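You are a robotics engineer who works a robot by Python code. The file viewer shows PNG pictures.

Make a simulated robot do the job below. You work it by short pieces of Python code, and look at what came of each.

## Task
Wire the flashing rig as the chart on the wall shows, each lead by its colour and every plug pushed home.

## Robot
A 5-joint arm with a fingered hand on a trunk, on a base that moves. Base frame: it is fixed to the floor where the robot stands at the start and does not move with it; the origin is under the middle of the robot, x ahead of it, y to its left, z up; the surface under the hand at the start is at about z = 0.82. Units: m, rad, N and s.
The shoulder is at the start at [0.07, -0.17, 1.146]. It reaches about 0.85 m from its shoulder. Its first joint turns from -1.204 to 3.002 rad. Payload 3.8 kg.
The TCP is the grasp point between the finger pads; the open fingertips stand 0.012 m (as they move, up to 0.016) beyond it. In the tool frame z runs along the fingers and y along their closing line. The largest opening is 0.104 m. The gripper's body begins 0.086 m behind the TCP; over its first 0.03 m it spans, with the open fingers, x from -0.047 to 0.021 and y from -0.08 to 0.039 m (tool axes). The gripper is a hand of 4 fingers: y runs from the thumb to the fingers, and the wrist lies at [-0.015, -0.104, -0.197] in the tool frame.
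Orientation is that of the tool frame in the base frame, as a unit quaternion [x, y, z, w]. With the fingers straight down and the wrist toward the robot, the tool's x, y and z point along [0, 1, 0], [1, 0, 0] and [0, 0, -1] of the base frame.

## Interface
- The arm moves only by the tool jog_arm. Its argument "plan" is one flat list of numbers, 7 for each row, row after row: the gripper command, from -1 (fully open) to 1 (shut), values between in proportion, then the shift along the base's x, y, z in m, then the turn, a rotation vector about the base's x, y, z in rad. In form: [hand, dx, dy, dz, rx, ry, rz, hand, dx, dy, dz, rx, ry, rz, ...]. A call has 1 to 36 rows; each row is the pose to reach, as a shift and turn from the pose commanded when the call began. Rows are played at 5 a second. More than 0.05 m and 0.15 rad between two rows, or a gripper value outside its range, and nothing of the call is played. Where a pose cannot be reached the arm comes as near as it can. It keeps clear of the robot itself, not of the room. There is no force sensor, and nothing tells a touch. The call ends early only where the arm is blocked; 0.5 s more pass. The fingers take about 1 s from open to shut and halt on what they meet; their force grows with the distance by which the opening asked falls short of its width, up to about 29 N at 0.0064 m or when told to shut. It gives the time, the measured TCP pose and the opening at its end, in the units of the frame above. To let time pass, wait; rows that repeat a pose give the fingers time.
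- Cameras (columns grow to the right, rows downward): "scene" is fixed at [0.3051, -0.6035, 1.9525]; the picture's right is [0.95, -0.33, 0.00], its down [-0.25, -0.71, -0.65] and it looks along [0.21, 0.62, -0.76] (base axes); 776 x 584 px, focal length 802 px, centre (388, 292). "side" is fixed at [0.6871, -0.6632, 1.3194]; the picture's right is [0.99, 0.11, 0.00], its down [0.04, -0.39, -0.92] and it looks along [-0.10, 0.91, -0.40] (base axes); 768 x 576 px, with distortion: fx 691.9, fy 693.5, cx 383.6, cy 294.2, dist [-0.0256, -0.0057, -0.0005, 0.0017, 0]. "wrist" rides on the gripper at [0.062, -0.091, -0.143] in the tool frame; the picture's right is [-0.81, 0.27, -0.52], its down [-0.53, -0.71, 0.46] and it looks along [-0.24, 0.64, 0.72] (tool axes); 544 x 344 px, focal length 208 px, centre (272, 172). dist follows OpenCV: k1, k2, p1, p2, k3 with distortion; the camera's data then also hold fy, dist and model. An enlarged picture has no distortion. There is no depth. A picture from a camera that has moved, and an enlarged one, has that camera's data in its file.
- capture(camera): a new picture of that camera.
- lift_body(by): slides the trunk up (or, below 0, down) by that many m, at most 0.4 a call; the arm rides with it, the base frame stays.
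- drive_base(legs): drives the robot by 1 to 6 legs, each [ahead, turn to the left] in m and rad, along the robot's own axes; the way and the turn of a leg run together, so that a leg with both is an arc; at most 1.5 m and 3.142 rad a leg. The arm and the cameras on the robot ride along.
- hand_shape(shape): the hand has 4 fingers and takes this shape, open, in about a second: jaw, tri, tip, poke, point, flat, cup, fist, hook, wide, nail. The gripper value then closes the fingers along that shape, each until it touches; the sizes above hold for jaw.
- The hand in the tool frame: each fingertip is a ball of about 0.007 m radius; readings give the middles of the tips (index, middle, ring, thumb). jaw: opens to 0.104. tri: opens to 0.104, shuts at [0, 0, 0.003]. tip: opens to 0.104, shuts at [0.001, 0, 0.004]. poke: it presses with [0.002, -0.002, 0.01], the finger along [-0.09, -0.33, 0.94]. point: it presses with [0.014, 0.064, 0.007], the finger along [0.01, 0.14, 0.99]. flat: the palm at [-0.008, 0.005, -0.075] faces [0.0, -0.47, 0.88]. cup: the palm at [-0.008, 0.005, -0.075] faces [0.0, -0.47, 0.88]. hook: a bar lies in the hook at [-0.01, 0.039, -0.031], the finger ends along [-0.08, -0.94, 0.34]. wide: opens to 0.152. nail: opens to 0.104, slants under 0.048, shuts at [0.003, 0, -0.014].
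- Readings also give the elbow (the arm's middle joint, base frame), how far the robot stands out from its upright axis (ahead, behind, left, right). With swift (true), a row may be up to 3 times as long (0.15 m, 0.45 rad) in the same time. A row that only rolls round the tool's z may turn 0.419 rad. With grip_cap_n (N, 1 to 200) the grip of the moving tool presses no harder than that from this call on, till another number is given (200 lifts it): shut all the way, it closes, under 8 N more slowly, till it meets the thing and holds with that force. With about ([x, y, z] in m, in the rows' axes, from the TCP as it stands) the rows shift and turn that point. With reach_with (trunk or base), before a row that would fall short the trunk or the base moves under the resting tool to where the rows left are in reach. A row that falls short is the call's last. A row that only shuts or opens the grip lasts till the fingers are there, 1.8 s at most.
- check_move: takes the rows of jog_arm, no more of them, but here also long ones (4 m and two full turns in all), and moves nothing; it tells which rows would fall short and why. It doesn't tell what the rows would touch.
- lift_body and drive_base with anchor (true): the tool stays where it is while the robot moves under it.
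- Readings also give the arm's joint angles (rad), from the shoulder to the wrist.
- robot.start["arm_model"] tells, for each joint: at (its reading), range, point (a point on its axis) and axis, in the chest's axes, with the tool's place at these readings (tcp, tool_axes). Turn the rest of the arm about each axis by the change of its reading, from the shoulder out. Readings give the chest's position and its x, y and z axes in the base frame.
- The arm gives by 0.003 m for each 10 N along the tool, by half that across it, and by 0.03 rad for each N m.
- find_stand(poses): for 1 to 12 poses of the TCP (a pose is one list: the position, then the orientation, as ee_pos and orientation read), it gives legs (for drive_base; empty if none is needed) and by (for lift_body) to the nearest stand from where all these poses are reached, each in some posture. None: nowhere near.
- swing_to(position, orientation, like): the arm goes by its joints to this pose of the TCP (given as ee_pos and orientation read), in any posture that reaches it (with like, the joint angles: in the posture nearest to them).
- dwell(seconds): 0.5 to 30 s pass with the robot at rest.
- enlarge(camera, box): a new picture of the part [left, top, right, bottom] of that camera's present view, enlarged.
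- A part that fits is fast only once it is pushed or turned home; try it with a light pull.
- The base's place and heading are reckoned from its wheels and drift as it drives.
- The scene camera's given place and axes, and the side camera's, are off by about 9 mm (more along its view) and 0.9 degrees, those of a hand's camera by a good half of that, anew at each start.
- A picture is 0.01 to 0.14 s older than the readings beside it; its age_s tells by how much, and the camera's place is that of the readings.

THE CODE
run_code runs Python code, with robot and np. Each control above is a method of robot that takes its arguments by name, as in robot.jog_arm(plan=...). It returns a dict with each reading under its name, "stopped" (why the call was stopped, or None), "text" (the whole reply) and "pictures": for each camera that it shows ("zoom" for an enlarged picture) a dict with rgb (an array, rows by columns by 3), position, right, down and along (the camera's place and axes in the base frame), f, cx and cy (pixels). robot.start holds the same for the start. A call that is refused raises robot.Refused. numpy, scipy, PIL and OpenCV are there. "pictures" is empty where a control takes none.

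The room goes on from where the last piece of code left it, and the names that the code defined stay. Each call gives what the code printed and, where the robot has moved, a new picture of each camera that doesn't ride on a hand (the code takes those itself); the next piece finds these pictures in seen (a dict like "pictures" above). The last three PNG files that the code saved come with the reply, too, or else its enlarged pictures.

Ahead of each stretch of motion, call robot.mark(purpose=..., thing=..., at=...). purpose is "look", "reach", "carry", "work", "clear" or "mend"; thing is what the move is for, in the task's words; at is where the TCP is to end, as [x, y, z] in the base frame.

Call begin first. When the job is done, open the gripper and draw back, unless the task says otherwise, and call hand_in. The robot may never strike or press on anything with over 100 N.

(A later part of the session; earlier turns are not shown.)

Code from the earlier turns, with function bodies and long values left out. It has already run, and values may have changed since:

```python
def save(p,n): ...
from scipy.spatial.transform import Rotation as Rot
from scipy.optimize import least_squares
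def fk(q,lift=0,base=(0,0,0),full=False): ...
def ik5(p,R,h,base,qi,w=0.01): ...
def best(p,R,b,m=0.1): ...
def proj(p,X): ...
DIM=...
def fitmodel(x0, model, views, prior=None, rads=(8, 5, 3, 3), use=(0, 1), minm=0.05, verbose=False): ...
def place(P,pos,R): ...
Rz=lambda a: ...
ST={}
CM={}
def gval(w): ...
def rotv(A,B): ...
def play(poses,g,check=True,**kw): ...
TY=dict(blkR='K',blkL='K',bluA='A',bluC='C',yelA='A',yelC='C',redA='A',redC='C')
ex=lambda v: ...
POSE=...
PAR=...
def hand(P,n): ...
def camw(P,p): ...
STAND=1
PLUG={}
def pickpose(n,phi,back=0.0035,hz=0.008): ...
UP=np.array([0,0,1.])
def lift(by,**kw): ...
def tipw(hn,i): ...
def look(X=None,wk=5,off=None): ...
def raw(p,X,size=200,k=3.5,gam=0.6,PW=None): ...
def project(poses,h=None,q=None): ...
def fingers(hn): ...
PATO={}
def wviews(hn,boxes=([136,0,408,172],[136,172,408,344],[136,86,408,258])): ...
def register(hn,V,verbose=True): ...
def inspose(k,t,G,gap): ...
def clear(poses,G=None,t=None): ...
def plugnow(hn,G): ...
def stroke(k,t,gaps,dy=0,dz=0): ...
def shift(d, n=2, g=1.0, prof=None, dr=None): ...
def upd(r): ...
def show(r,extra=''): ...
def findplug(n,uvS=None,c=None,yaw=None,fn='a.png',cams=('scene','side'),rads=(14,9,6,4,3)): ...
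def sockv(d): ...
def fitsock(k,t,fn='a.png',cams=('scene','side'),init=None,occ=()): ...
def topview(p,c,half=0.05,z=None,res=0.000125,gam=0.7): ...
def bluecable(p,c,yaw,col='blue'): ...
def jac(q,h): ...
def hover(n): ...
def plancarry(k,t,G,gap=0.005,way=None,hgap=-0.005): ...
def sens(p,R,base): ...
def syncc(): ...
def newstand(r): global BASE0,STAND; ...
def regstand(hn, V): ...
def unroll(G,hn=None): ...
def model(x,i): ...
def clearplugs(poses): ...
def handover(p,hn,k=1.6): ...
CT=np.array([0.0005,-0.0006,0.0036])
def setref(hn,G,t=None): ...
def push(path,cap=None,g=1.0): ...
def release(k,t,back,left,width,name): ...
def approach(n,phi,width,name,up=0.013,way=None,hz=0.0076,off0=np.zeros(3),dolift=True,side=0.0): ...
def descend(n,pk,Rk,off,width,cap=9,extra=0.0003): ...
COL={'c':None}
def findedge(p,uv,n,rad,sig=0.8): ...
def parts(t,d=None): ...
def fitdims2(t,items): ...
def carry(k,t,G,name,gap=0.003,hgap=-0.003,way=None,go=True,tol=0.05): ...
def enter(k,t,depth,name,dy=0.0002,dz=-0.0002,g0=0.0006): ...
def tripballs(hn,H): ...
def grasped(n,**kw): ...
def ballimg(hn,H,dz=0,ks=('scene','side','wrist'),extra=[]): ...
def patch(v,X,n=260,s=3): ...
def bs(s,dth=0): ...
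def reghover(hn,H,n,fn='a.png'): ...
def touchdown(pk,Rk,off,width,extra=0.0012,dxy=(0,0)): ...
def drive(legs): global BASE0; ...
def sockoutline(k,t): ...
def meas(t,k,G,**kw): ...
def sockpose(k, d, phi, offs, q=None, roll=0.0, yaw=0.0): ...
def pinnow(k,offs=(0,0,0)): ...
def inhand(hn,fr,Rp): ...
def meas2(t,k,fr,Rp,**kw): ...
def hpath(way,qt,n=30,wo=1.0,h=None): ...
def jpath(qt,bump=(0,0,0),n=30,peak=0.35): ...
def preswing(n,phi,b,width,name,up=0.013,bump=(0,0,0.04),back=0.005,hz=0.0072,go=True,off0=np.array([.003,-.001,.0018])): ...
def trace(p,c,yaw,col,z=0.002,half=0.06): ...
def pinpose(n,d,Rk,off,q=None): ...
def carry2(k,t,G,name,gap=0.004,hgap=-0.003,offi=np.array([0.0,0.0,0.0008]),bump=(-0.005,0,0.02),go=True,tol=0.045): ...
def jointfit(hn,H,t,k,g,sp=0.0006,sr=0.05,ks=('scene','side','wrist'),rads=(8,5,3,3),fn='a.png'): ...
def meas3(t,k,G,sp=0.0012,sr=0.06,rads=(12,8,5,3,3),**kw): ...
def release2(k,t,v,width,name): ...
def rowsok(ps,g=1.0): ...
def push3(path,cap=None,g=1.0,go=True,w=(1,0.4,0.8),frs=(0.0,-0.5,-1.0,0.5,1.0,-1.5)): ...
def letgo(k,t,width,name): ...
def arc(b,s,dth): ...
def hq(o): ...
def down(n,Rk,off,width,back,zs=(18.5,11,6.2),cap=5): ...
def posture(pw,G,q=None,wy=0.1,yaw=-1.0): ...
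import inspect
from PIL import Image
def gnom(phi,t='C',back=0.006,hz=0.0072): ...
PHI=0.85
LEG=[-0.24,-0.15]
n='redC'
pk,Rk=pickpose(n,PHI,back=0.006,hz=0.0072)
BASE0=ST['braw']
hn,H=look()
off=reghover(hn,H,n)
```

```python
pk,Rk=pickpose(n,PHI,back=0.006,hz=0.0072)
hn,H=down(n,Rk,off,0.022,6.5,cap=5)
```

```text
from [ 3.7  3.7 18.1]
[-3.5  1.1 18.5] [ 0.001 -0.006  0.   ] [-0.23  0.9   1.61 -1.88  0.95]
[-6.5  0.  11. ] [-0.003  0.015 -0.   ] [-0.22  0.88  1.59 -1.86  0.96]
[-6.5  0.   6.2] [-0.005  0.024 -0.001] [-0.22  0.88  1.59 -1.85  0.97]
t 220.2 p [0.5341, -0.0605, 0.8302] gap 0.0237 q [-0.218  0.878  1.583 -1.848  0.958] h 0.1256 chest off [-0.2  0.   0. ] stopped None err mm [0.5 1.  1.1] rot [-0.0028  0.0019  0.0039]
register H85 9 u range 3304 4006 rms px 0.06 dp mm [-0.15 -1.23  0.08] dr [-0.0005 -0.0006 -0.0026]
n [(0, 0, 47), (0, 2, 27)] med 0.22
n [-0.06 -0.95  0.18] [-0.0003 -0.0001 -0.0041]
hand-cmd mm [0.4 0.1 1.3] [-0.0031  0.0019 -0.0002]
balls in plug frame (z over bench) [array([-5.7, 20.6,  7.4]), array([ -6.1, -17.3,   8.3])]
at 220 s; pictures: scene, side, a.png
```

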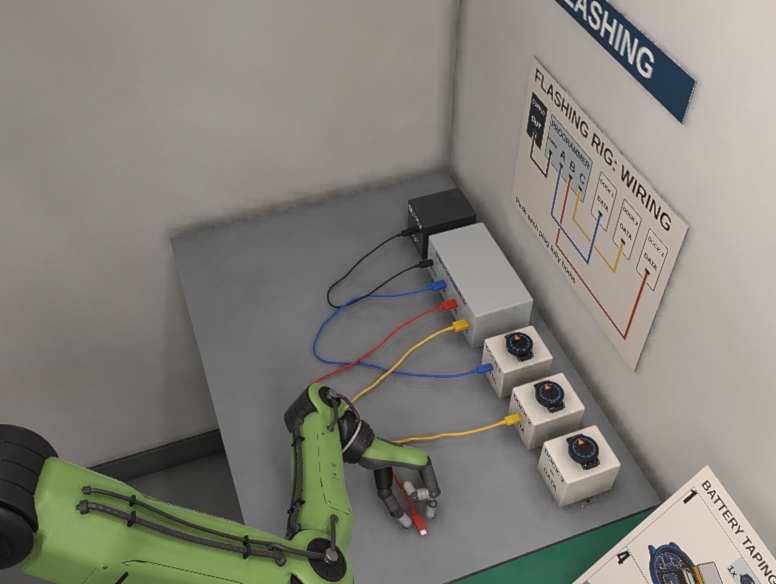

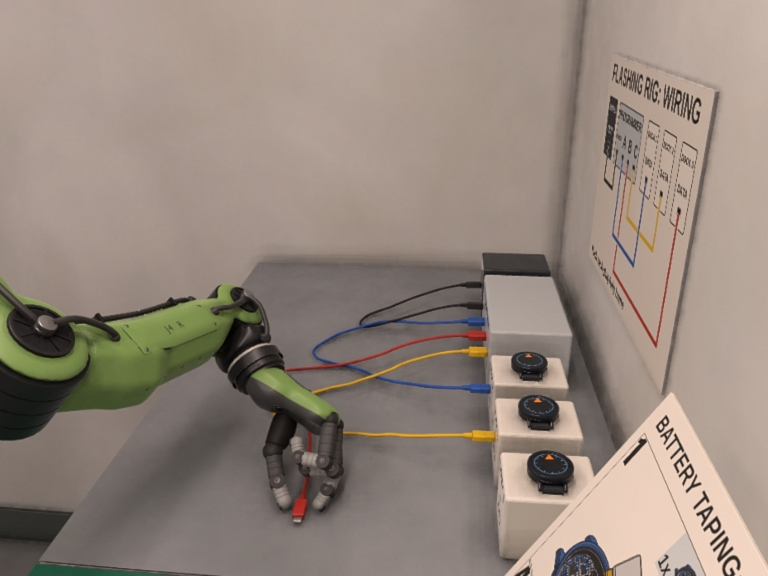

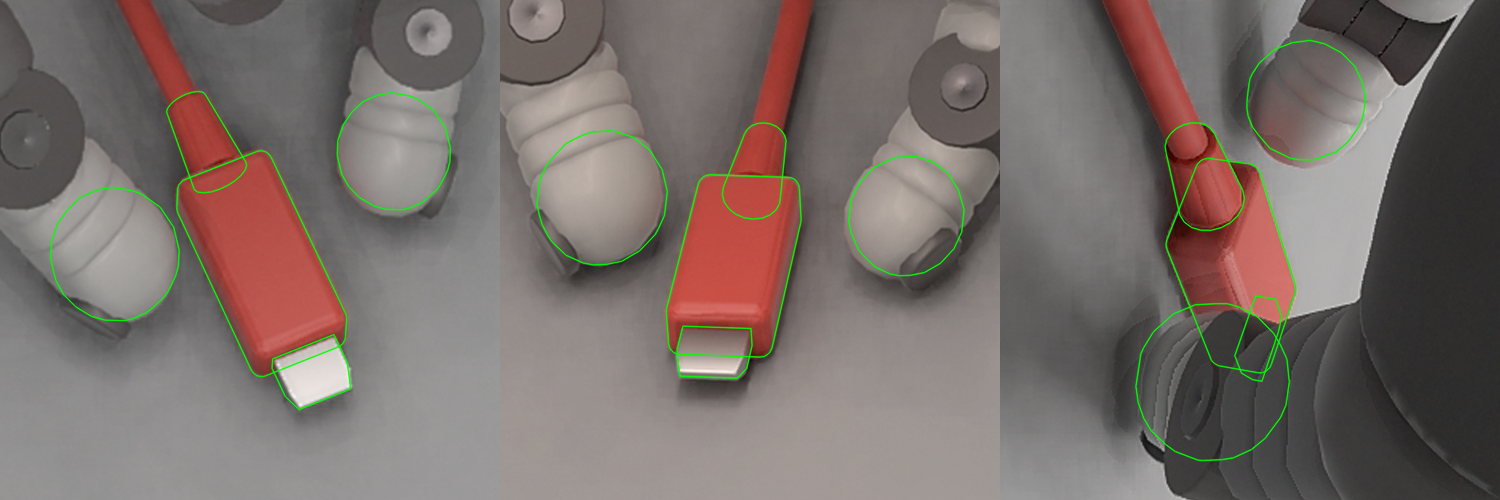

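```python
print(ST['r']['fingertips'])
ks=list(POSE.keys())
for k in ks[-32:]:
    try:
        a=[tipw(k,i) for i in (0,3)]
        if min(a[0][2],a[1][2])<PAR['z0'][0]+0.0105: print(k,[round((x[2]-PAR['z0'][0])*1e3,1) for x in a],np.array(POSE[k]['tips'])[[0,3]].tolist(),np.round(a[0],3))
    except Exception as e: print(k,e)
hp,hR=hand(PAR,hn)
save(np.hstack([raw(H[k],hp+hR@CT,250,3) for k in('side',)]),'b.png')
```

```text
[[-0.0006, 0.0193, 0.0038], [-0.0081, -0.0044, -0.0472], [-0.0245, -0.0071, -0.0565], [-0.0002, -0.0186, 0.0026]]
H61 [np.float64(6.8), np.float64(7.6)] [[0.0006, 0.0184, 0.004], [0.0003, -0.0184, 0.0033]] [0.452 0.224 0.827]
H62 [np.float64(6.9), np.float64(7.3)] [[-0.0002, 0.0136, 0.0057], [0.0006, -0.0117, 0.004]] [0.449 0.221 0.827]
H71 [np.float64(7.2), np.float64(7.8)] [[0.0006, 0.0196, 0.004], [0.0003, -0.0213, 0.0033]] [ 0.593 -0.035  0.827]
H72 [np.float64(7.4), np.float64(9.0)] [[-0.0003, 0.0155, 0.0059], [-0.0005, -0.0126, 0.0036]] [ 0.592 -0.037  0.827]
H85 [np.float64(7.4), np.float64(8.3)] [[0.0006, 0.0193, 0.004], [0.0003, -0.0186, 0.0033]] [ 0.557 -0.079  0.827]
at 220 s; pictures: b.png
```

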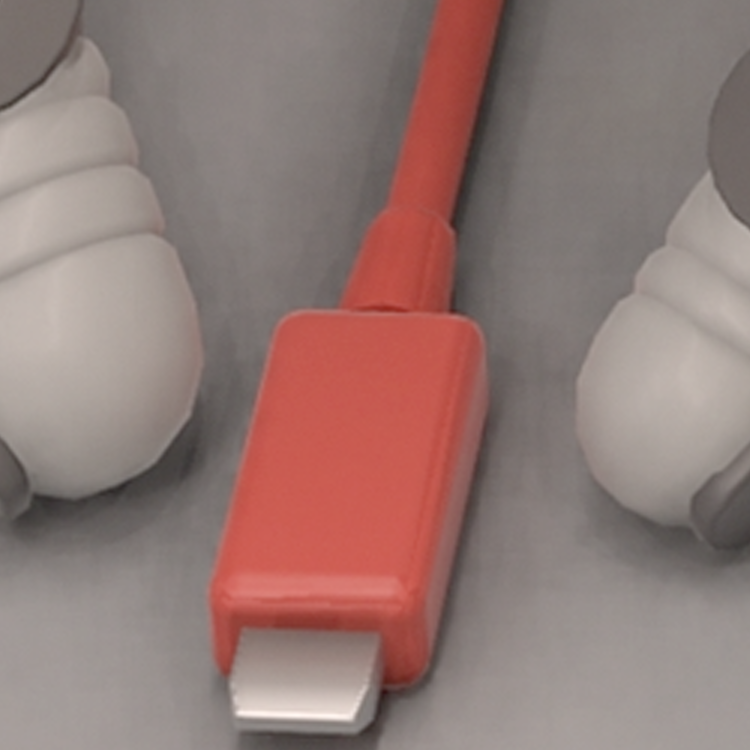

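```python
ps=[pinpose(n,(-6.7,-1.2,5.5),Rk,off)]*3
print(((ps[0][0]-CM['p'])*1e3).round(1))
play(ps,[gval(0.022),1,1],grip_cap_n=5)
hn,H,G=grasped(n);print(ST['r']['fingertips'])
c,yaw=PLUG[n];print('balls',[(((tipw(hn,i)-c)@Rz(yaw)+[0,0,DIM[TY[n]]['H']/2])*1e3).round(1) for i in (0,3)])
```

```text
[-1.2  0.1 -0.7]
t 221.3 p [0.533, -0.0597, 0.8305] gap 0.0006 q [-0.22   0.88   1.588 -1.85   0.96 ] h 0.1256 chest off [-0.4  0.1  0.1] stopped None err mm [0.6 1.7 2.1] rot [-0.0028 -0.0005  0.0033]
register H86 9 u range 3304 4006 rms px 0.06 dp mm [ 0.15 -0.84  0.47] dr [ 0.0003 -0.0016 -0.0018]
n [(0, 0, 47), (0, 2, 27), (1, 0, 58), (1, 2, 27), (2, 0, 20), (2, 2, 26)] med 0.54
delta mm [-0.42  2.48  0.08] rad [ 0.027 -0.016  0.008] sd [0.09 0.04 0.1 ] [0.021 0.006 0.002]
plug world rpy [ 0.027 -0.016 -1.496] front [ 0.541  -0.0981  0.8238] pinch in plug [-19.2  -3.2   4.8]
plug height 4.071708342115232
[[-0.0001, 0.0143, 0.0055], [-0.0081, -0.0044, -0.0472], [-0.0245, -0.0071, -0.0565], [-0.0002, -0.0112, 0.0038]]
balls [array([-5.2, 14.8,  7.5]), array([ -6.3, -10.7,   8.9])]
at 221 s; pictures: scene, side, a.png, b.png
```

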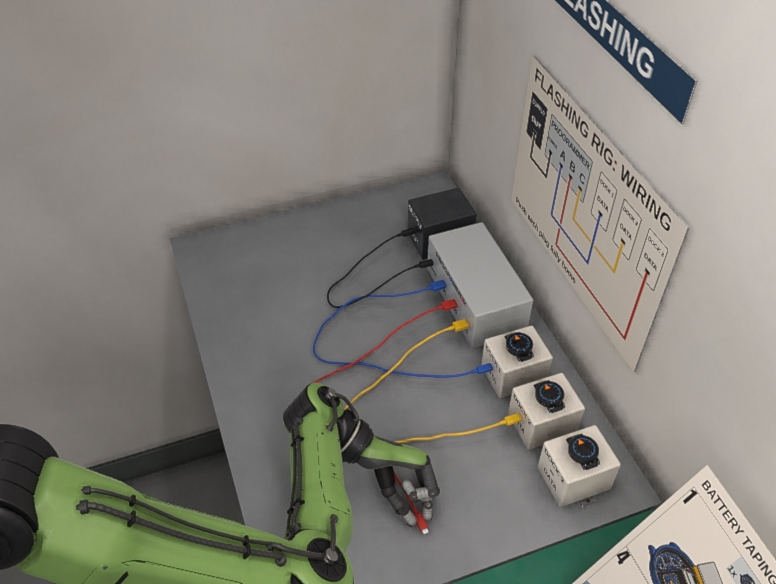

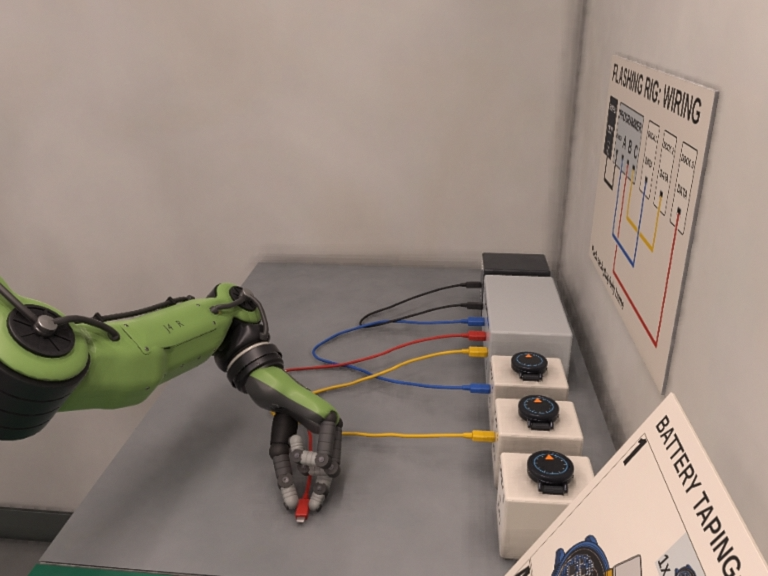

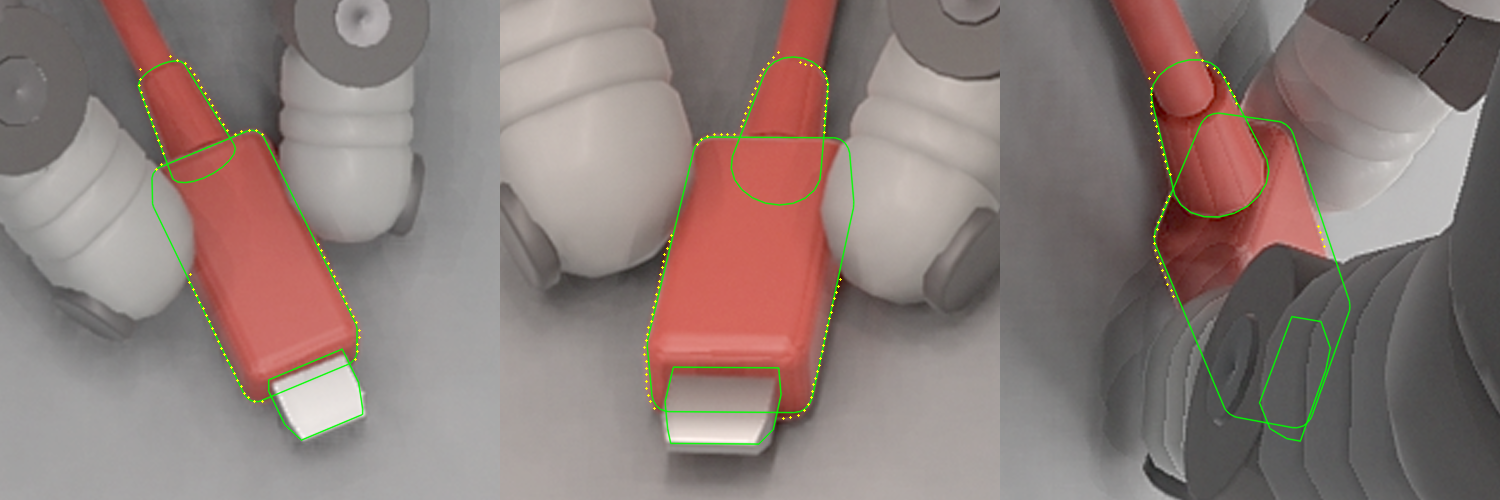

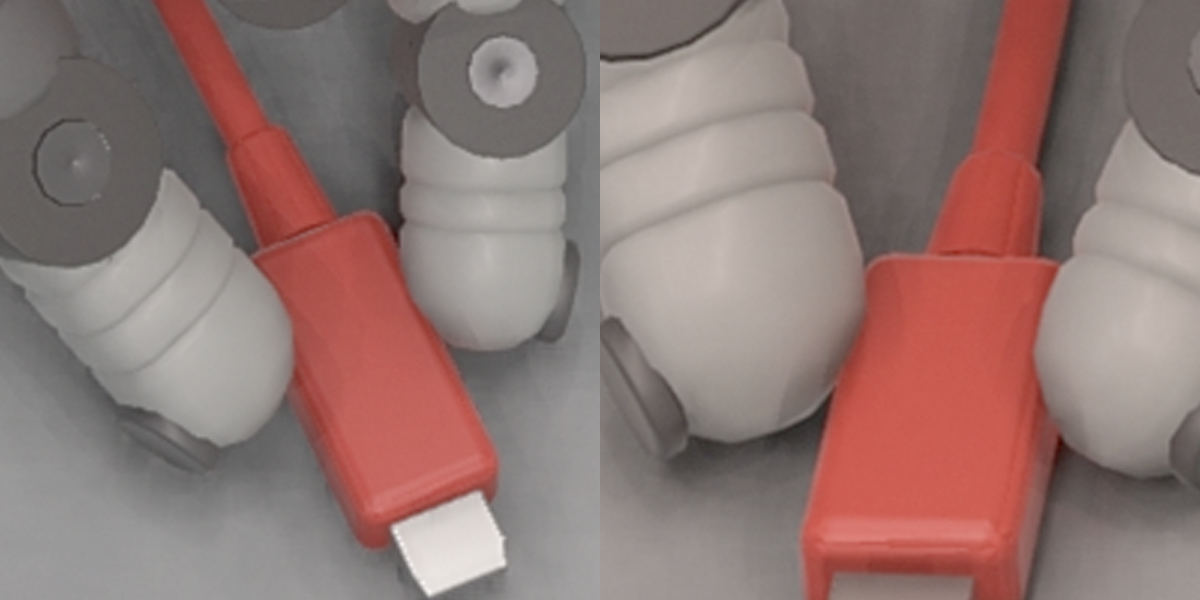

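```python
G2=jointfit(hn,H,'C','D3',G,sp=.001,sr=.05,rads=(8,5,3,3))
print('plug z',(plugnow(hn,G2)[0][2]-PAR['z0'][0])*1e3,Rot.from_matrix(plugnow(hn,G2)[1]).as_euler('xyz').round(3))
for k in POSE.keys():
    try:
        a=[tipw(k,i) for i in (0,3)]
        if min(a[0][2],a[1][2])<PAR['z0'][0]+0.0125: print(k,[round(float(x[2]-PAR['z0'][0])*1e3,1) for x in a],np.array(POSE[k]['tips'])[[0,3]].tolist(),np.round(a[0],3),round(np.linalg.norm(a[0]-a[1])*1e3,1))
    except Exception as e: pass
```

```text
n [(0, 0, 48), (0, 2, 27), (1, 0, 59), (1, 2, 25), (2, 0, 18), (2, 2, 24)] med 0.33
in-hand change [ 0.14 -0.19 -0.22] [-0.011  0.015 -0.002] n [ 0.39 -1.05  1.08] [ 0.0003  0.0014 -0.0011] pinch [-19.4  -3.1   4.9]
>> tip along -204.25 left -7.00 up -40.73 | front along -204.57 left -0.51 up -40.73 | rpy [ 0.013 -0.001 -1.522]
hand-cmd mm [1.  0.7 3.2]
plug z 4.175071206905412 [ 0.013 -0.001 -1.497]
H3 [7.3, 10.1] [[0.0028, 0.0094, 0.0018], [0.0001, -0.009, 0.0004]] [0.672 0.292 0.827] 18.6
H16 [9.2, 11.0] [[0.0018, 0.0106, 0.0028], [-0.001, -0.0097, 0.0029]] [0.618 0.28  0.829] 20.5
H21 [8.2, 9.7] [[0.0008, 0.0104, 0.003], [-0.0002, -0.0118, 0.0017]] [0.713 0.422 0.828] 22.3
H26 [7.7, 9.2] [[0.002, 0.0155, 0.0029], [0.0005, -0.0135, 0.0022]] [0.615 0.181 0.827] 29.0
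H33 [8.1, 10.7] [[0.0013, 0.0127, 0.0031], [0.0003, -0.0103, 0.0008]] [0.563 0.171 0.828] 23.1
H37 [6.6, 7.2] [[0.0006, 0.0178, 0.004], [0.0003, -0.0174, 0.0033]] [0.569 0.172 0.826] 35.2
H38 [8.5, 8.2] [[-0.0011, 0.013, 0.0051], [-0.0004, -0.0122, 0.0045]] [0.564 0.171 0.828] 25.2
H52 [6.7, 7.1] [[0.0006, 0.022, 0.004], [0.0003, -0.0213, 0.0033]] [0.5   0.245 0.826] 43.3
H53 [8.0, 9.6] [[-0.0007, 0.0162, 0.0063], [0.0005, -0.0133, 0.0025]] [0.496 0.243 0.828] 29.8
H61 [6.8, 7.6] [[0.0006, 0.0184, 0.004], [0.0003, -0.0184, 0.0033]] [0.452 0.224 0.827] 36.8
H62 [6.9, 7.3] [[-0.0002, 0.0136, 0.0057], [0.0006, -0.0117, 0.004]] [0.449 0.221 0.827] 25.4
H71 [7.2, 7.8] [[0.0006, 0.0196, 0.004], [0.0003, -0.0213, 0.0033]] [ 0.593 -0.035  0.827] 40.9
H72 [7.4, 9.0] [[-0.0003, 0.0155, 0.0059], [-0.0005, -0.0126, 0.0036]] [ 0.592 -0.037  0.827] 28.2
H85 [7.4, 8.3] [[0.0006, 0.0193, 0.004], [0.0003, -0.0186, 0.0033]] [ 0.557 -0.079  0.827] 37.9
H86 [8.1, 9.5] [[-0.0001, 0.0143, 0.0055], [-0.0002, -0.0112, 0.0038]] [ 0.552 -0.08   0.828] 25.6
at 221 s; pictures: a.png
```

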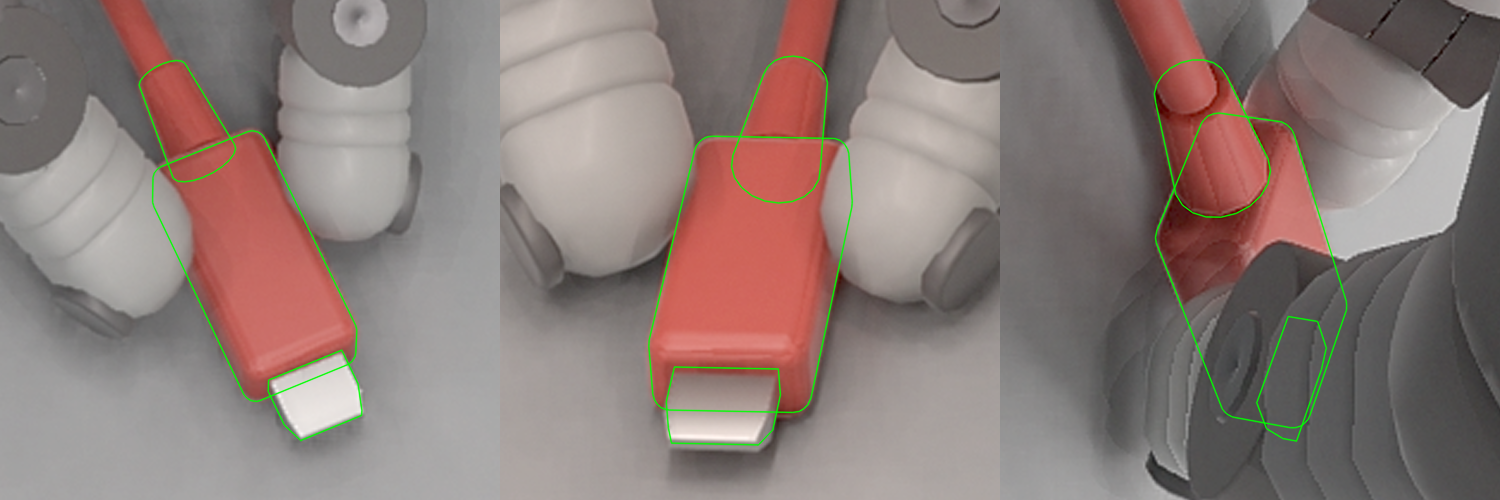

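```python
c,yaw=PLUG[n];B=Rz(yaw-PAR['st%d'%STAND][2]);ti=np.array([-0.0001,0.0143,0.0055]);piv=CM['p']+CM['R']@ti
def rollpose(r):
    R=ex(B@[r,0,0])@CM['R']
    def f(x):
        a,b=fk(x,ST['h'],ST['base']);return np.r_[a+b@ti-piv,0.01*np.array([1,0.02,0.8])*(B.T@rotv(b,R))]
    q=least_squares(f,ST['q'],xtol=1e-12,ftol=1e-12,gtol=1e-14).x;p,R2=fk(q,ST['h'],ST['base']);print(q.round(2),(B.T@rotv(R2,CM['R'])).round(3),((p-CM['p'])*1e3).round(1));return p,R2
ps=[rollpose(0.022),rollpose(0.048)];print(rowsok(ps))
for phi in (0.78,0.8):
    g=gnom(phi);g=(ex([0,0,0])@g[0],g[1]@ex([-0.045,0,0]));pm=inspose('D3','C',g,-0.004);o=best(*pm,ST['base'],0.03);print(phi,hq(o),sens(*pm,ST['base']),clear([inspose('D3','C',g,-0.0065)]),clearplugs([inspose('D3','C',g,-0.0065)]))
```

```text
[-0.24  0.88  1.6  -1.84  1.01] [ 0.022  0.02  -0.   ] [-0.1 -0.1 -0.2]
[-0.26  0.89  1.62 -1.83  1.05] [ 0.048  0.044 -0.001] [-0.1 -0.2 -0.5]
(True, 'every row is in reach\nfingertips at the last pose, as now bent (base frame): [[0.547, -0.065, 0.824], [0.524, ')
0.78 0.215 q1 -0.37 q4 0.59 q6  0.51 (np.float64(0.215), array([-1.6 , -0.17]), array([ 0.031, -0.256, -0.207]), 'rad/10mm 0.048') ((np.float64(0.0098), 0, 1, 4), (np.float64(0.0405), 0, 1)) (0.0651, 0, 7, 'D2')
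0.8 0.220 q1 -0.34 q4 0.56 q6  0.52 (np.float64(0.22), array([-1.59, -0.13]), array([ 0.018, -0.245, -0.213]), 'rad/10mm 0.049') ((np.float64(0.0098), 0, 1, 4), (np.float64(0.0405), 0, 1)) (0.065, 0, 7, 'D2')
at 221 s; pictures: scene, side
```

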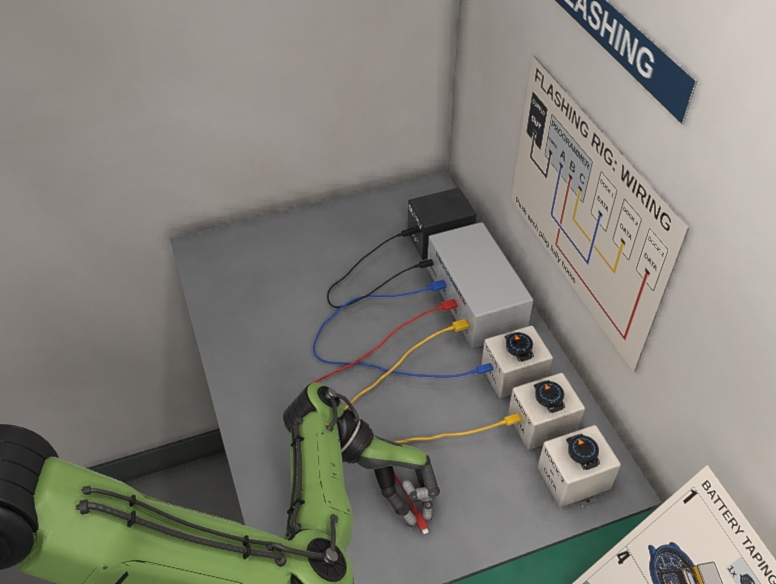

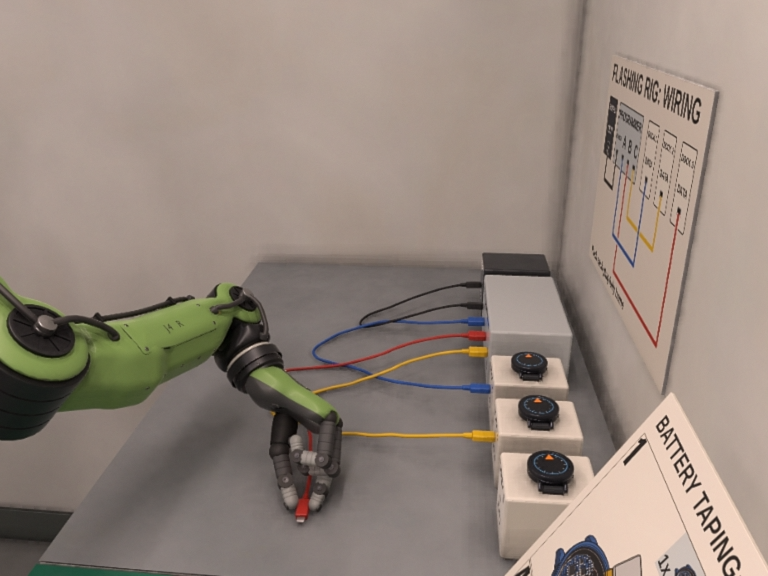

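```python
def balls(hn,G):
    fr,Rp=plugnow(hn,G);return [((tipw(hn,i)-fr)@Rp*1e3).round(1).tolist() for i in (0,3)]
print('before',balls(hn,G2))
gw=plugnow(hn,G2)
play(ps,1.0,grip_cap_n=1)
hn,H=look();H['V']=wviews(hn);register(hn,H['V']);hp,hR=hand(PAR,hn)
G=jointfit(hn,H,'C','D3',(hR.T@(gw[0]-hp),hR.T@gw[1]),sp=.0015,sr=.04,rads=(12,8,5,3,3))
print('plug z',(plugnow(hn,G)[0][2]-PAR['z0'][0])*1e3,balls(hn,G),ST['r']['fingertips'])
save(np.hstack([raw(H[k],hp+hR@CT,200,3) for k in('scene','side')]),'b.png')
```

```text
before [[-17.5, 11.8, 3.8], [-18.8, -13.7, 5.5]]
t 222.2 p [0.5318, -0.0603, 0.8312] gap 0.0045 q [-0.258  0.892  1.625 -1.836  1.045] h 0.1256 chest off [-1.4 -0.9  0. ] stopped None err mm [-0.5  1.3  3.3] rot [ 0.0004 -0.0012  0.    ]
register H87 13 u range 3304 4086 rms px 0.07 dp mm [ 0.2  -0.99 -0.33] dr [-0.0016  0.0003 -0.0018]
n [(0, 0, 44), (0, 2, 27), (1, 0, 53), (1, 2, 24), (2, 0, 16), (2, 2, 27)] med 0.27
in-hand change [-0.03 -2.06 -0.21] [ 0.001  0.002 -0.003] n [ 0.44 -1.13 -0.14] [-0.0017  0.0012 -0.0015] pinch [-19.1  -2.3   4.3]
>> tip along -206.14 left -7.22 up -40.83 | front along -206.44 left -0.73 up -40.82 | rpy [ 0.013  0.001 -1.525]
hand-cmd mm [-0.   0.1  3.2]
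plug z 4.081676952229163 [[-17.2, 11.0, 4.3], [-18.5, -12.9, 5.0]] [[-0.0005, 0.0127, 0.0052], [-0.0083, -0.0045, -0.0511], [-0.0247, -0.0056, -0.0602], [-0.0007, -0.0111, 0.0034]]
at 222 s; pictures: scene, side, a.png, b.png
```

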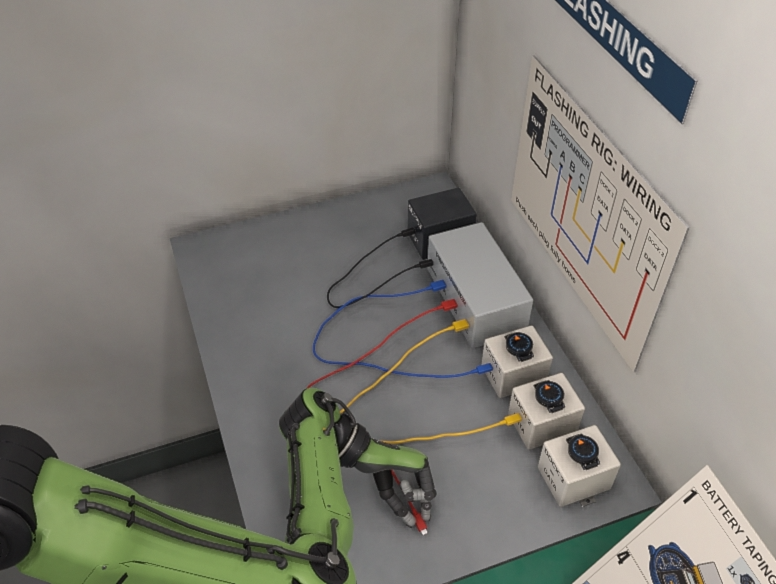

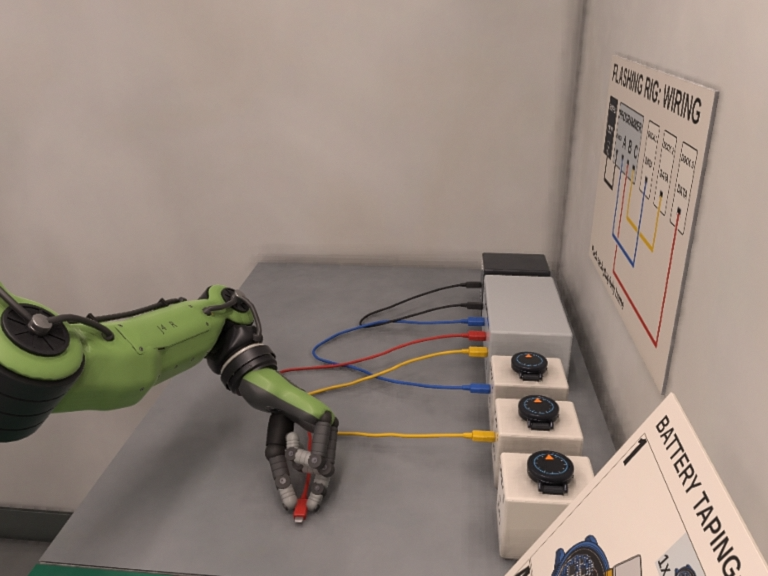

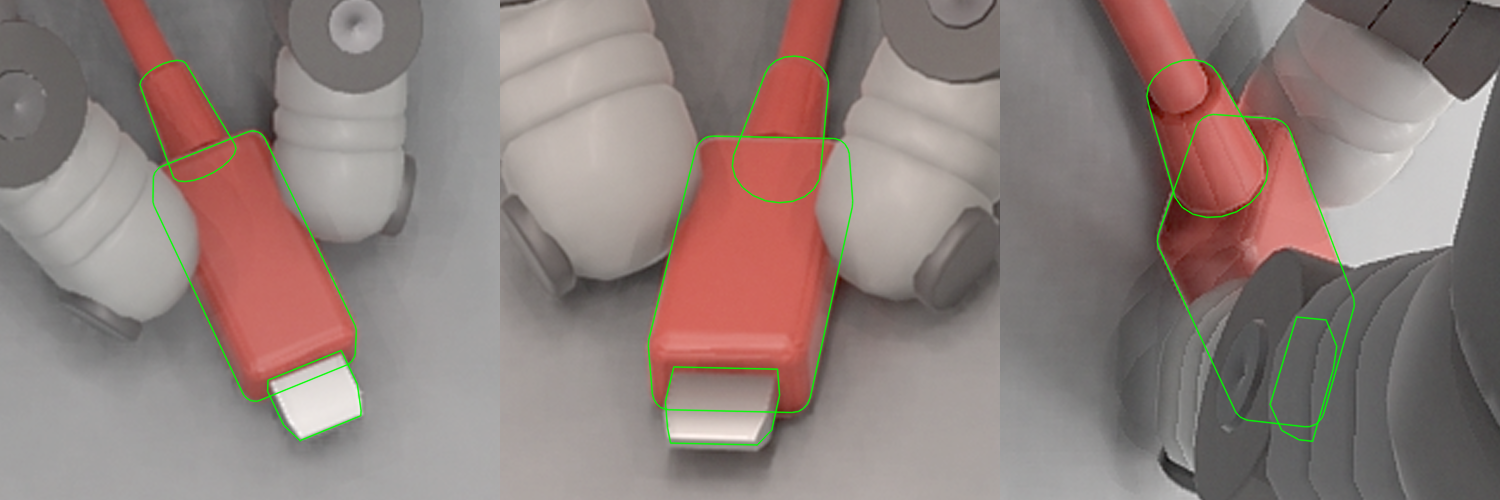

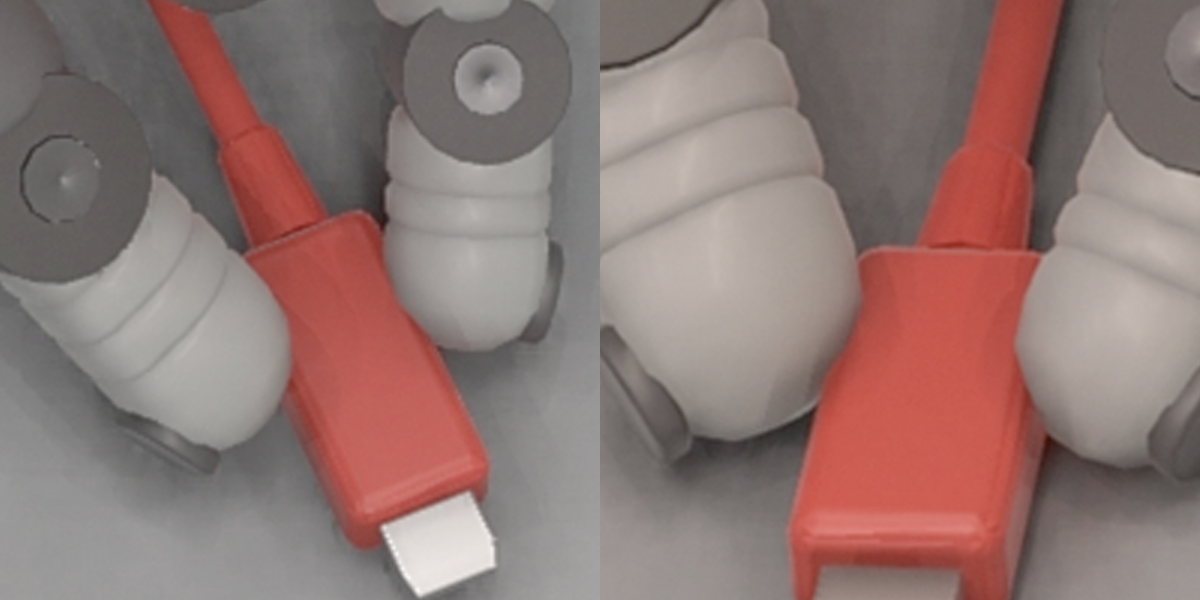

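```python
ims=[]
for k in ['H33','H38','H62','H87']:
    Vs={id(o[0]):o[0] for o in PATO.get(k,[])}
    print(k,[(v['rgb'].shape,round(v['f']),round(v['cx']),round(v['cy'])) for v in Vs.values()])
    cand=[v for v in Vs.values() if abs(v['cy']-172)<5]
    if cand:
        im=cand[0]['rgb'][130:330,180:380];ims.append(np.array(Image.fromarray(im).resize((500,500),Image.LANCZOS)))
if ims: save(np.hstack(ims),'a.png')
print([(k,np.array(POSE[k]['tips'])[[0,3]].tolist()) for k in ['H38','H39','H40','H41','H62','H63','H64','H65','H66','H67','H68'] if k in POSE])
print(CT)
```

```text
H33 [((344, 544, 3), 416, 272, 344)]
H38 [((344, 544, 3), 416, 272, 344)]
H62 [((344, 544, 3), 416, 272, 344), ((344, 544, 3), 416, 272, 0), ((344, 544, 3), 416, 272, 172)]
H87 [((344, 544, 3), 416, 272, 344), ((344, 544, 3), 416, 272, 172)]
[('H38', [[-0.0011, 0.013, 0.0051], [-0.0004, -0.0122, 0.0045]]), ('H39', [[0.0012, 0.0124, 0.0049], [-0.0005, -0.0116, 0.0028]]), ('H40', [[0.0012, 0.0124, 0.0049], [0.0014, -0.0128, 0.0028]]), ('H41', [[0.0012, 0.0124, 0.0049], [0.0003, -0.0119, 0.0021]]), ('H62', [[-0.0002, 0.0136, 0.0057], [0.0006, -0.0117, 0.004]]), ('H63', [[0.0008, 0.0119, 0.0047], [0.0003, -0.0111, 0.0033]]), ('H64', [[0.0008, 0.0119, 0.0047], [0.0003, -0.0111, 0.0033]]), ('H65', [[0.0004, 0.0128, 0.0048], [0.0005, -0.0114, 0.0033]]), ('H66', [[0.0004, 0.0128, 0.0048], [0.0002, -0.0102, 0.0029]]), ('H67', [[0.0004, 0.0128, 0.0048], [0.001, -0.0086, 0.0036]]), ('H68', [[0.0006, 0.0126, 0.0046], [0.0019, -0.0081, 0.0024]])]
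[ 0.0005 -0.0006  0.0036]
at 222 s; pictures: a.png
```

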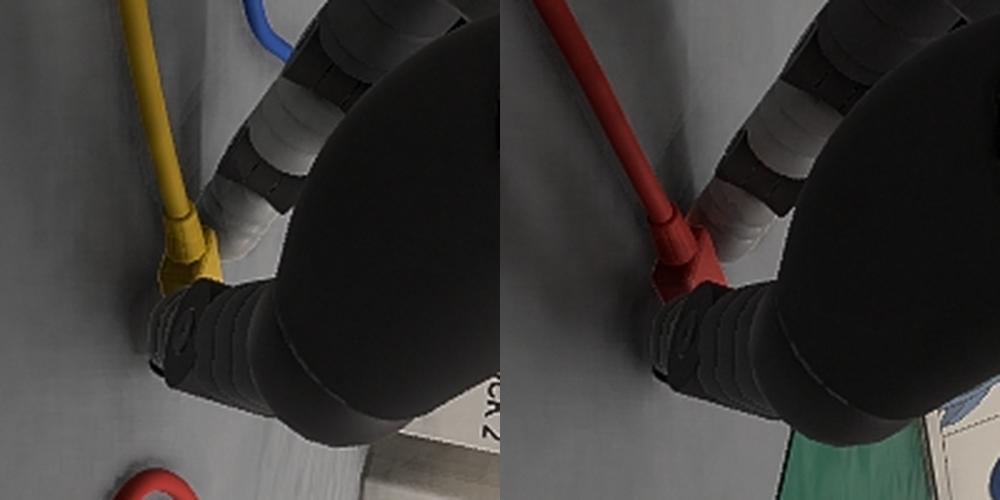

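```python
robot.mark(purpose='carry',thing='narrow red plug',at=inspose('D3','C',G,0.005)[0].tolist())
ps=project([(CM['p']+dz*UP,CM['R']) for dz in (0.003,0.009,0.016)]);print(project.er)
play(ps,1.0,grip_cap_n=5)
hn,H=look();H['V']=wviews(hn);register(hn,H['V'])
G=jointfit(hn,H,'C','D3',G,sp=.0012,sr=.08,rads=(12,8,5,3,3))
print('plug z',(plugnow(hn,G)[0][2]-PAR['z0'][0])*1e3,balls(hn,G),ST['r']['fingertips'])
hp,hR=hand(PAR,hn);save(np.hstack([raw(H[k],hp+hR@CT,200,3) for k in('scene','side')]),'b.png')
```

```text
[-0.0187 -0.0207  0.0005]
t 223.4 p [0.5311, -0.0623, 0.8437] gap 0.0031 q [-0.264  0.913  1.663 -1.885  1.04 ] h 0.1252 chest off [0.8 0.1 0. ] stopped None err mm [-1.2 -0.7 -0.2] rot [-0.0012  0.0039  0.0004]
register H88 15 u range 3304 4166 rms px 0.05 dp mm [0.42 0.05 0.8 ] dr [-0.0003 -0.0028  0.0002]
n [(0, 0, 45), (0, 2, 27), (1, 0, 53), (1, 2, 21), (2, 0, 19), (2, 2, 26)] med 0.24
in-hand change [-0.63 -0.71 -1.55] [ 0.12   0.015 -0.03 ] n [0.59 0.64 1.46] [-0.0007  0.0004 -0.003 ] pinch [-18.5  -0.9   6. ]
>> tip along -208.00 left -7.04 up -28.08 | front along -208.10 left -0.54 up -28.09 | rpy [ 0.147 -0.002 -1.554]
hand-cmd mm [-0.6 -0.1  1.3]
plug z 16.814609405177094 [[-18.4, 11.3, 3.7], [-19.1, -12.3, 7.4]] [[0.001, 0.0118, 0.0047], [-0.0087, -0.0036, -0.054], [-0.0255, -0.0063, -0.0619], [0.0008, -0.012, 0.0027]]
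at 223 s; pictures: scene, side, a.png, b.png
```

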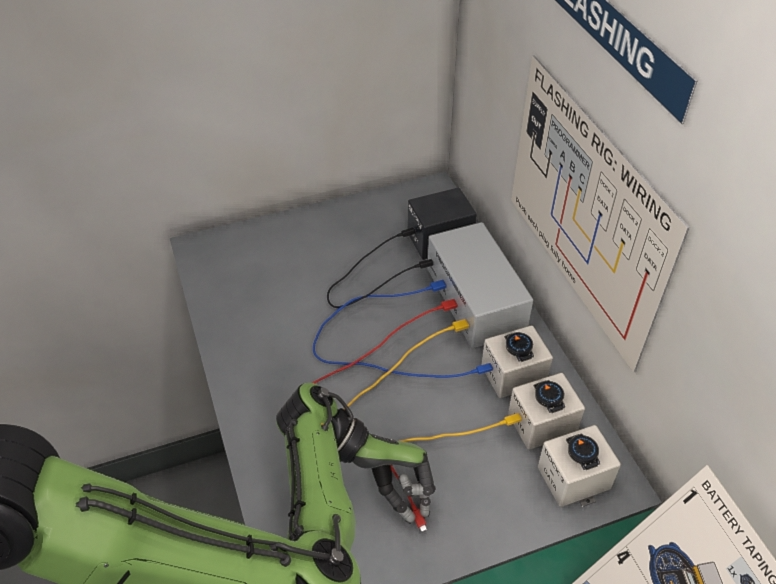

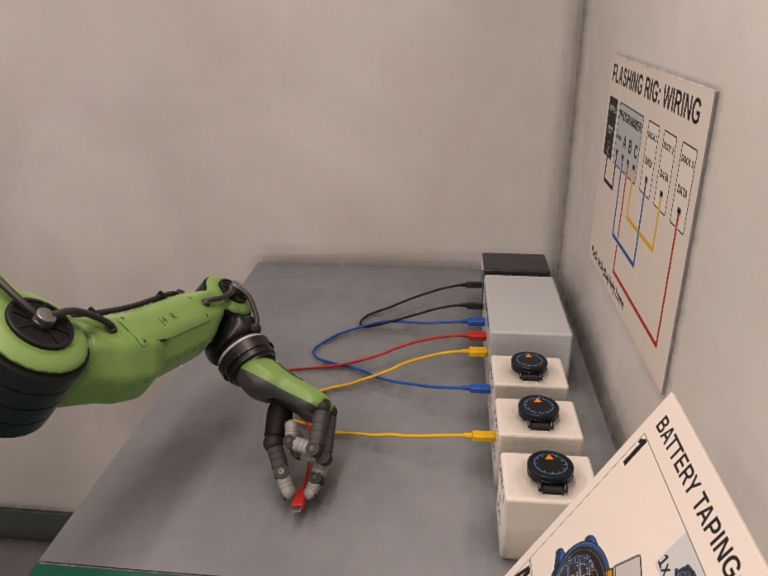

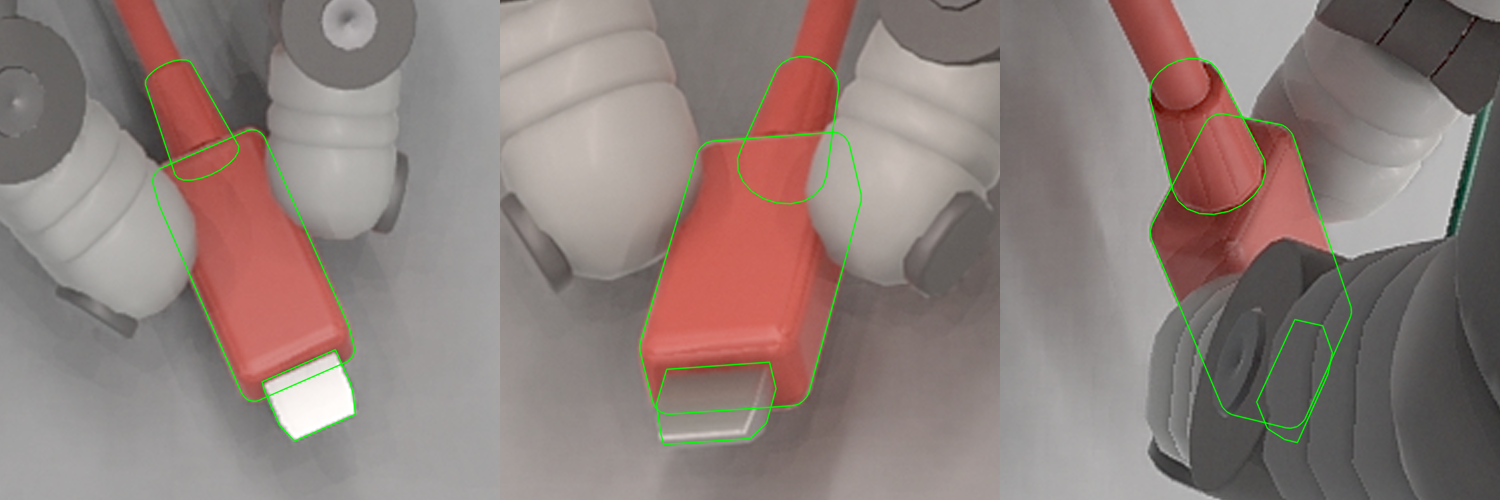

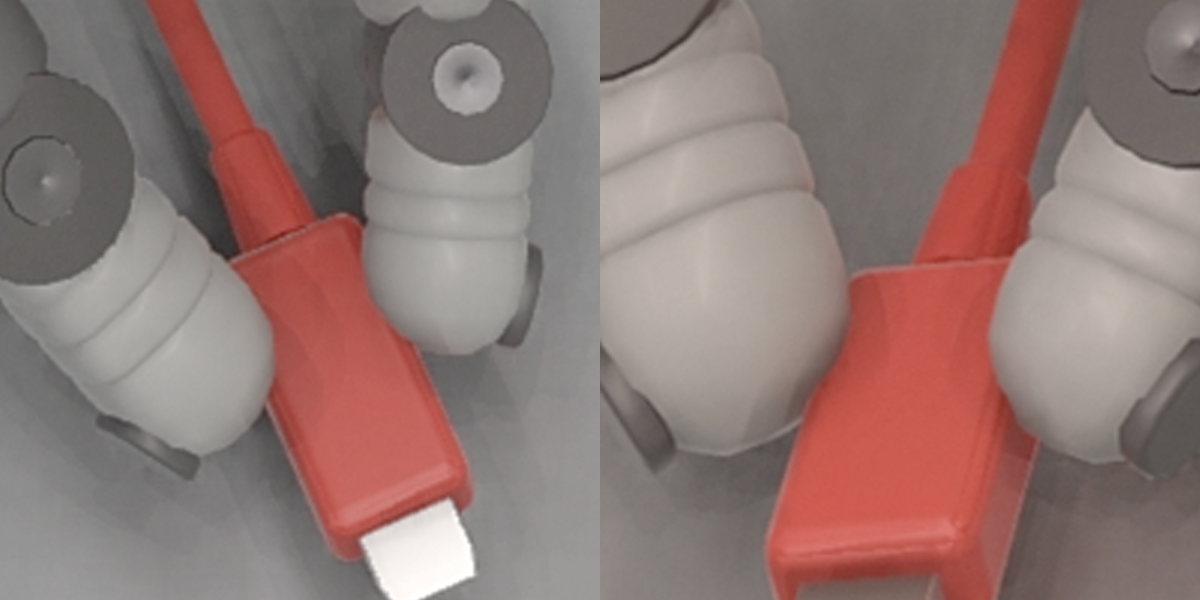

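```python
ims=[]
for k in ['H39','H40','H63','H64','H65','H88']:
    Vs={id(o[0]):o[0] for o in PATO.get(k,[])}
    print(k,[(round(v['f']),round(v['cx']),round(v['cy'])) for v in Vs.values()])
    for v in Vs.values():
        # crop round the pinch in the wrist picture
        c=camw(PAR,v);hp,hR=hand(PAR,k);uv=proj(c,hp+hR@CT)[0];u0_,v0_=int(uv[0]),int(uv[1])
        if 55<v0_<290:
            im=v['rgb'][v0_-55:v0_+55,u0_-55:u0_+55];im=(255*(im/255.)**0.6).astype(np.uint8);ims.append(np.array(Image.fromarray(im).resize((400,400),Image.LANCZOS)));print('  shown',k);break
if ims: save(np.hstack(ims),'a.png')
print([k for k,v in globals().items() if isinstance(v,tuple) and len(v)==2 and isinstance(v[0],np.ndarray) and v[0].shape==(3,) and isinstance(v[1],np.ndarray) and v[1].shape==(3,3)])
```

```text
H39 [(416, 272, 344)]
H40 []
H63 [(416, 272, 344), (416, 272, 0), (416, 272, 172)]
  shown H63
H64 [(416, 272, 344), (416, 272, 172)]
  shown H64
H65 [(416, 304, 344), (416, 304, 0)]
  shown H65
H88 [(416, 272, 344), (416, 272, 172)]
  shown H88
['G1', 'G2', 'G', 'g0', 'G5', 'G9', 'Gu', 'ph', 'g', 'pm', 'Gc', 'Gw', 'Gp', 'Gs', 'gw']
at 223 s; pictures: a.png
```

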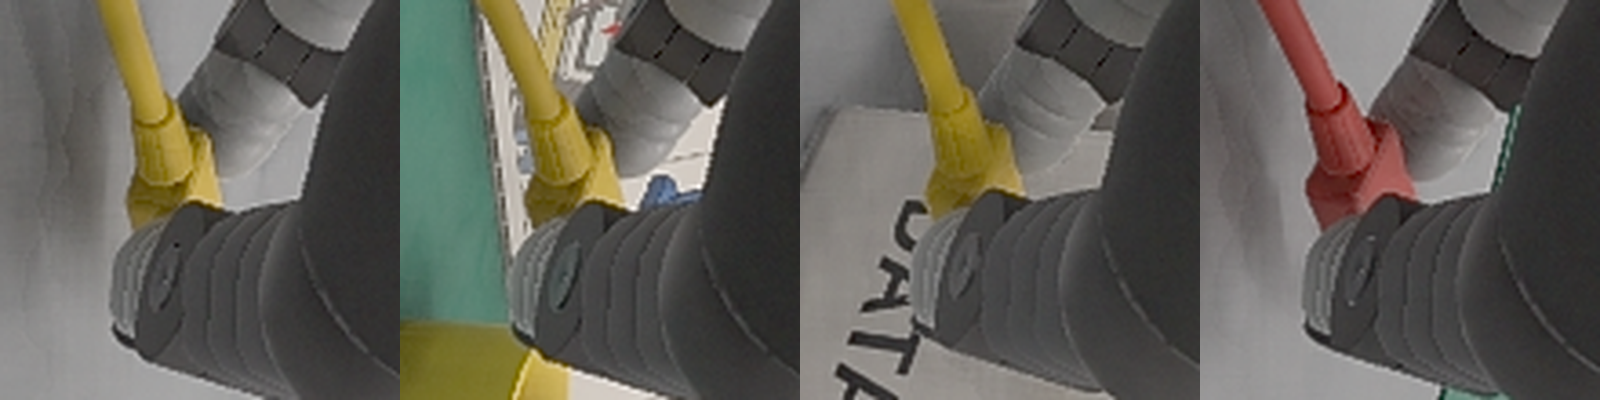

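```python
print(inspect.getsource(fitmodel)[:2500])
res={};ims=[]
for k,col in [('H62','yel'),('H63','yel'),('H64','yel'),('H87','red'),('H88','red')]:
    COL['c']=col
    v=[o[0] for o in PATO[k] if abs(o[0]['cy']-172)<5][0];c=camw(PAR,v);hp,hR=hand(PAR,k);P_=parts('C');oc=fingers(k)
    g=gnom(0.83,back=0.0065,hz=0.0085)
    def gg(x): return g[0]+g[1]@(x[:3]+np.cross(x[3:6],[0.019,0,0])),g[1]@ex(x[3:6])
    def model(x,i):
        a,b=gg(x);return c,place(P_,hp+hR@a,hR@b),oc
    try:
        x=fitmodel(np.zeros(6),model,[v],prior=lambda x:x/np.array([.0007,.002,.002,.1,.1,.1]),rads=(8,5,3,3),use=(0,2),minm=0.03)
        a,b=gg(x);print(k,(x[:3]*1e3).round(1),x[3:].round(3),'pinch',(b.T@(CT-a)*1e3).round(1))
    except Exception as e: print(k,e)
COL['c']='red'
```

```text
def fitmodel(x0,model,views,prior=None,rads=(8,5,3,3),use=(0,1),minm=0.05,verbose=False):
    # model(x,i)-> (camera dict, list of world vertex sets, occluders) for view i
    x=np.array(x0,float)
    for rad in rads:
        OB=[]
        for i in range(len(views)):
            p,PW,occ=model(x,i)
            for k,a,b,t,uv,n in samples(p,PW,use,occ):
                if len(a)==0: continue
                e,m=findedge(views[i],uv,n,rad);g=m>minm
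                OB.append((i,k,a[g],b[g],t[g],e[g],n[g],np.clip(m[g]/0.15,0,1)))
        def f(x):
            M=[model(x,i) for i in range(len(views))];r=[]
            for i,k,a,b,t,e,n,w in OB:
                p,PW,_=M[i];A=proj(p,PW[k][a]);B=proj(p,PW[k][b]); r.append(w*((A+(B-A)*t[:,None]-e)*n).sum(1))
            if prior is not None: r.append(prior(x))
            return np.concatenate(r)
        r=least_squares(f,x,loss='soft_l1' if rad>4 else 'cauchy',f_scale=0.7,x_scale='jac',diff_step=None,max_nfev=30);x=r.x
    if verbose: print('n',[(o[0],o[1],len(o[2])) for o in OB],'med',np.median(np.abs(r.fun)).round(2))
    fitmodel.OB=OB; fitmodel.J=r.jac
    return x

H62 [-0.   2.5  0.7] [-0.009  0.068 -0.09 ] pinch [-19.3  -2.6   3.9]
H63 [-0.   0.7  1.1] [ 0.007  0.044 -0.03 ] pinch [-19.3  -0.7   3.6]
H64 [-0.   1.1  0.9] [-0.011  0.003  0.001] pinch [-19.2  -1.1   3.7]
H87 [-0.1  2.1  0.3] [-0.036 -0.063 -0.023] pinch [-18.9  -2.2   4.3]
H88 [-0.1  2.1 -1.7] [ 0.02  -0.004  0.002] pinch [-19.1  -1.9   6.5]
at 223 s; pictures: none, as the robot has not moved
```

```python
import cv2
def crop(k):
    v=[o[0] for o in PATO[k] if abs(o[0]['cy']-172)<5][0];im=v['rgb'][195:295,225:305];im=(255*(im/255.)**0.55).astype(np.uint8)
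    im=np.ascontiguousarray(np.array(Image.fromarray(im).resize((400,500),Image.BICUBIC)))
    for x in range(0,400,50): im[::4,x]=(0,255,0)
    cv2.putText(im,k,(5,20),0,0.7,(255,255,0),2);return im
save(np.vstack([np.hstack([crop(k) for k in ['H61','H62','H63','H64']]),np.hstack([crop(k) for k in ['H85','H86','H87','H88']])]),'a.png')
```

```text
at 223 s; pictures: a.png
```

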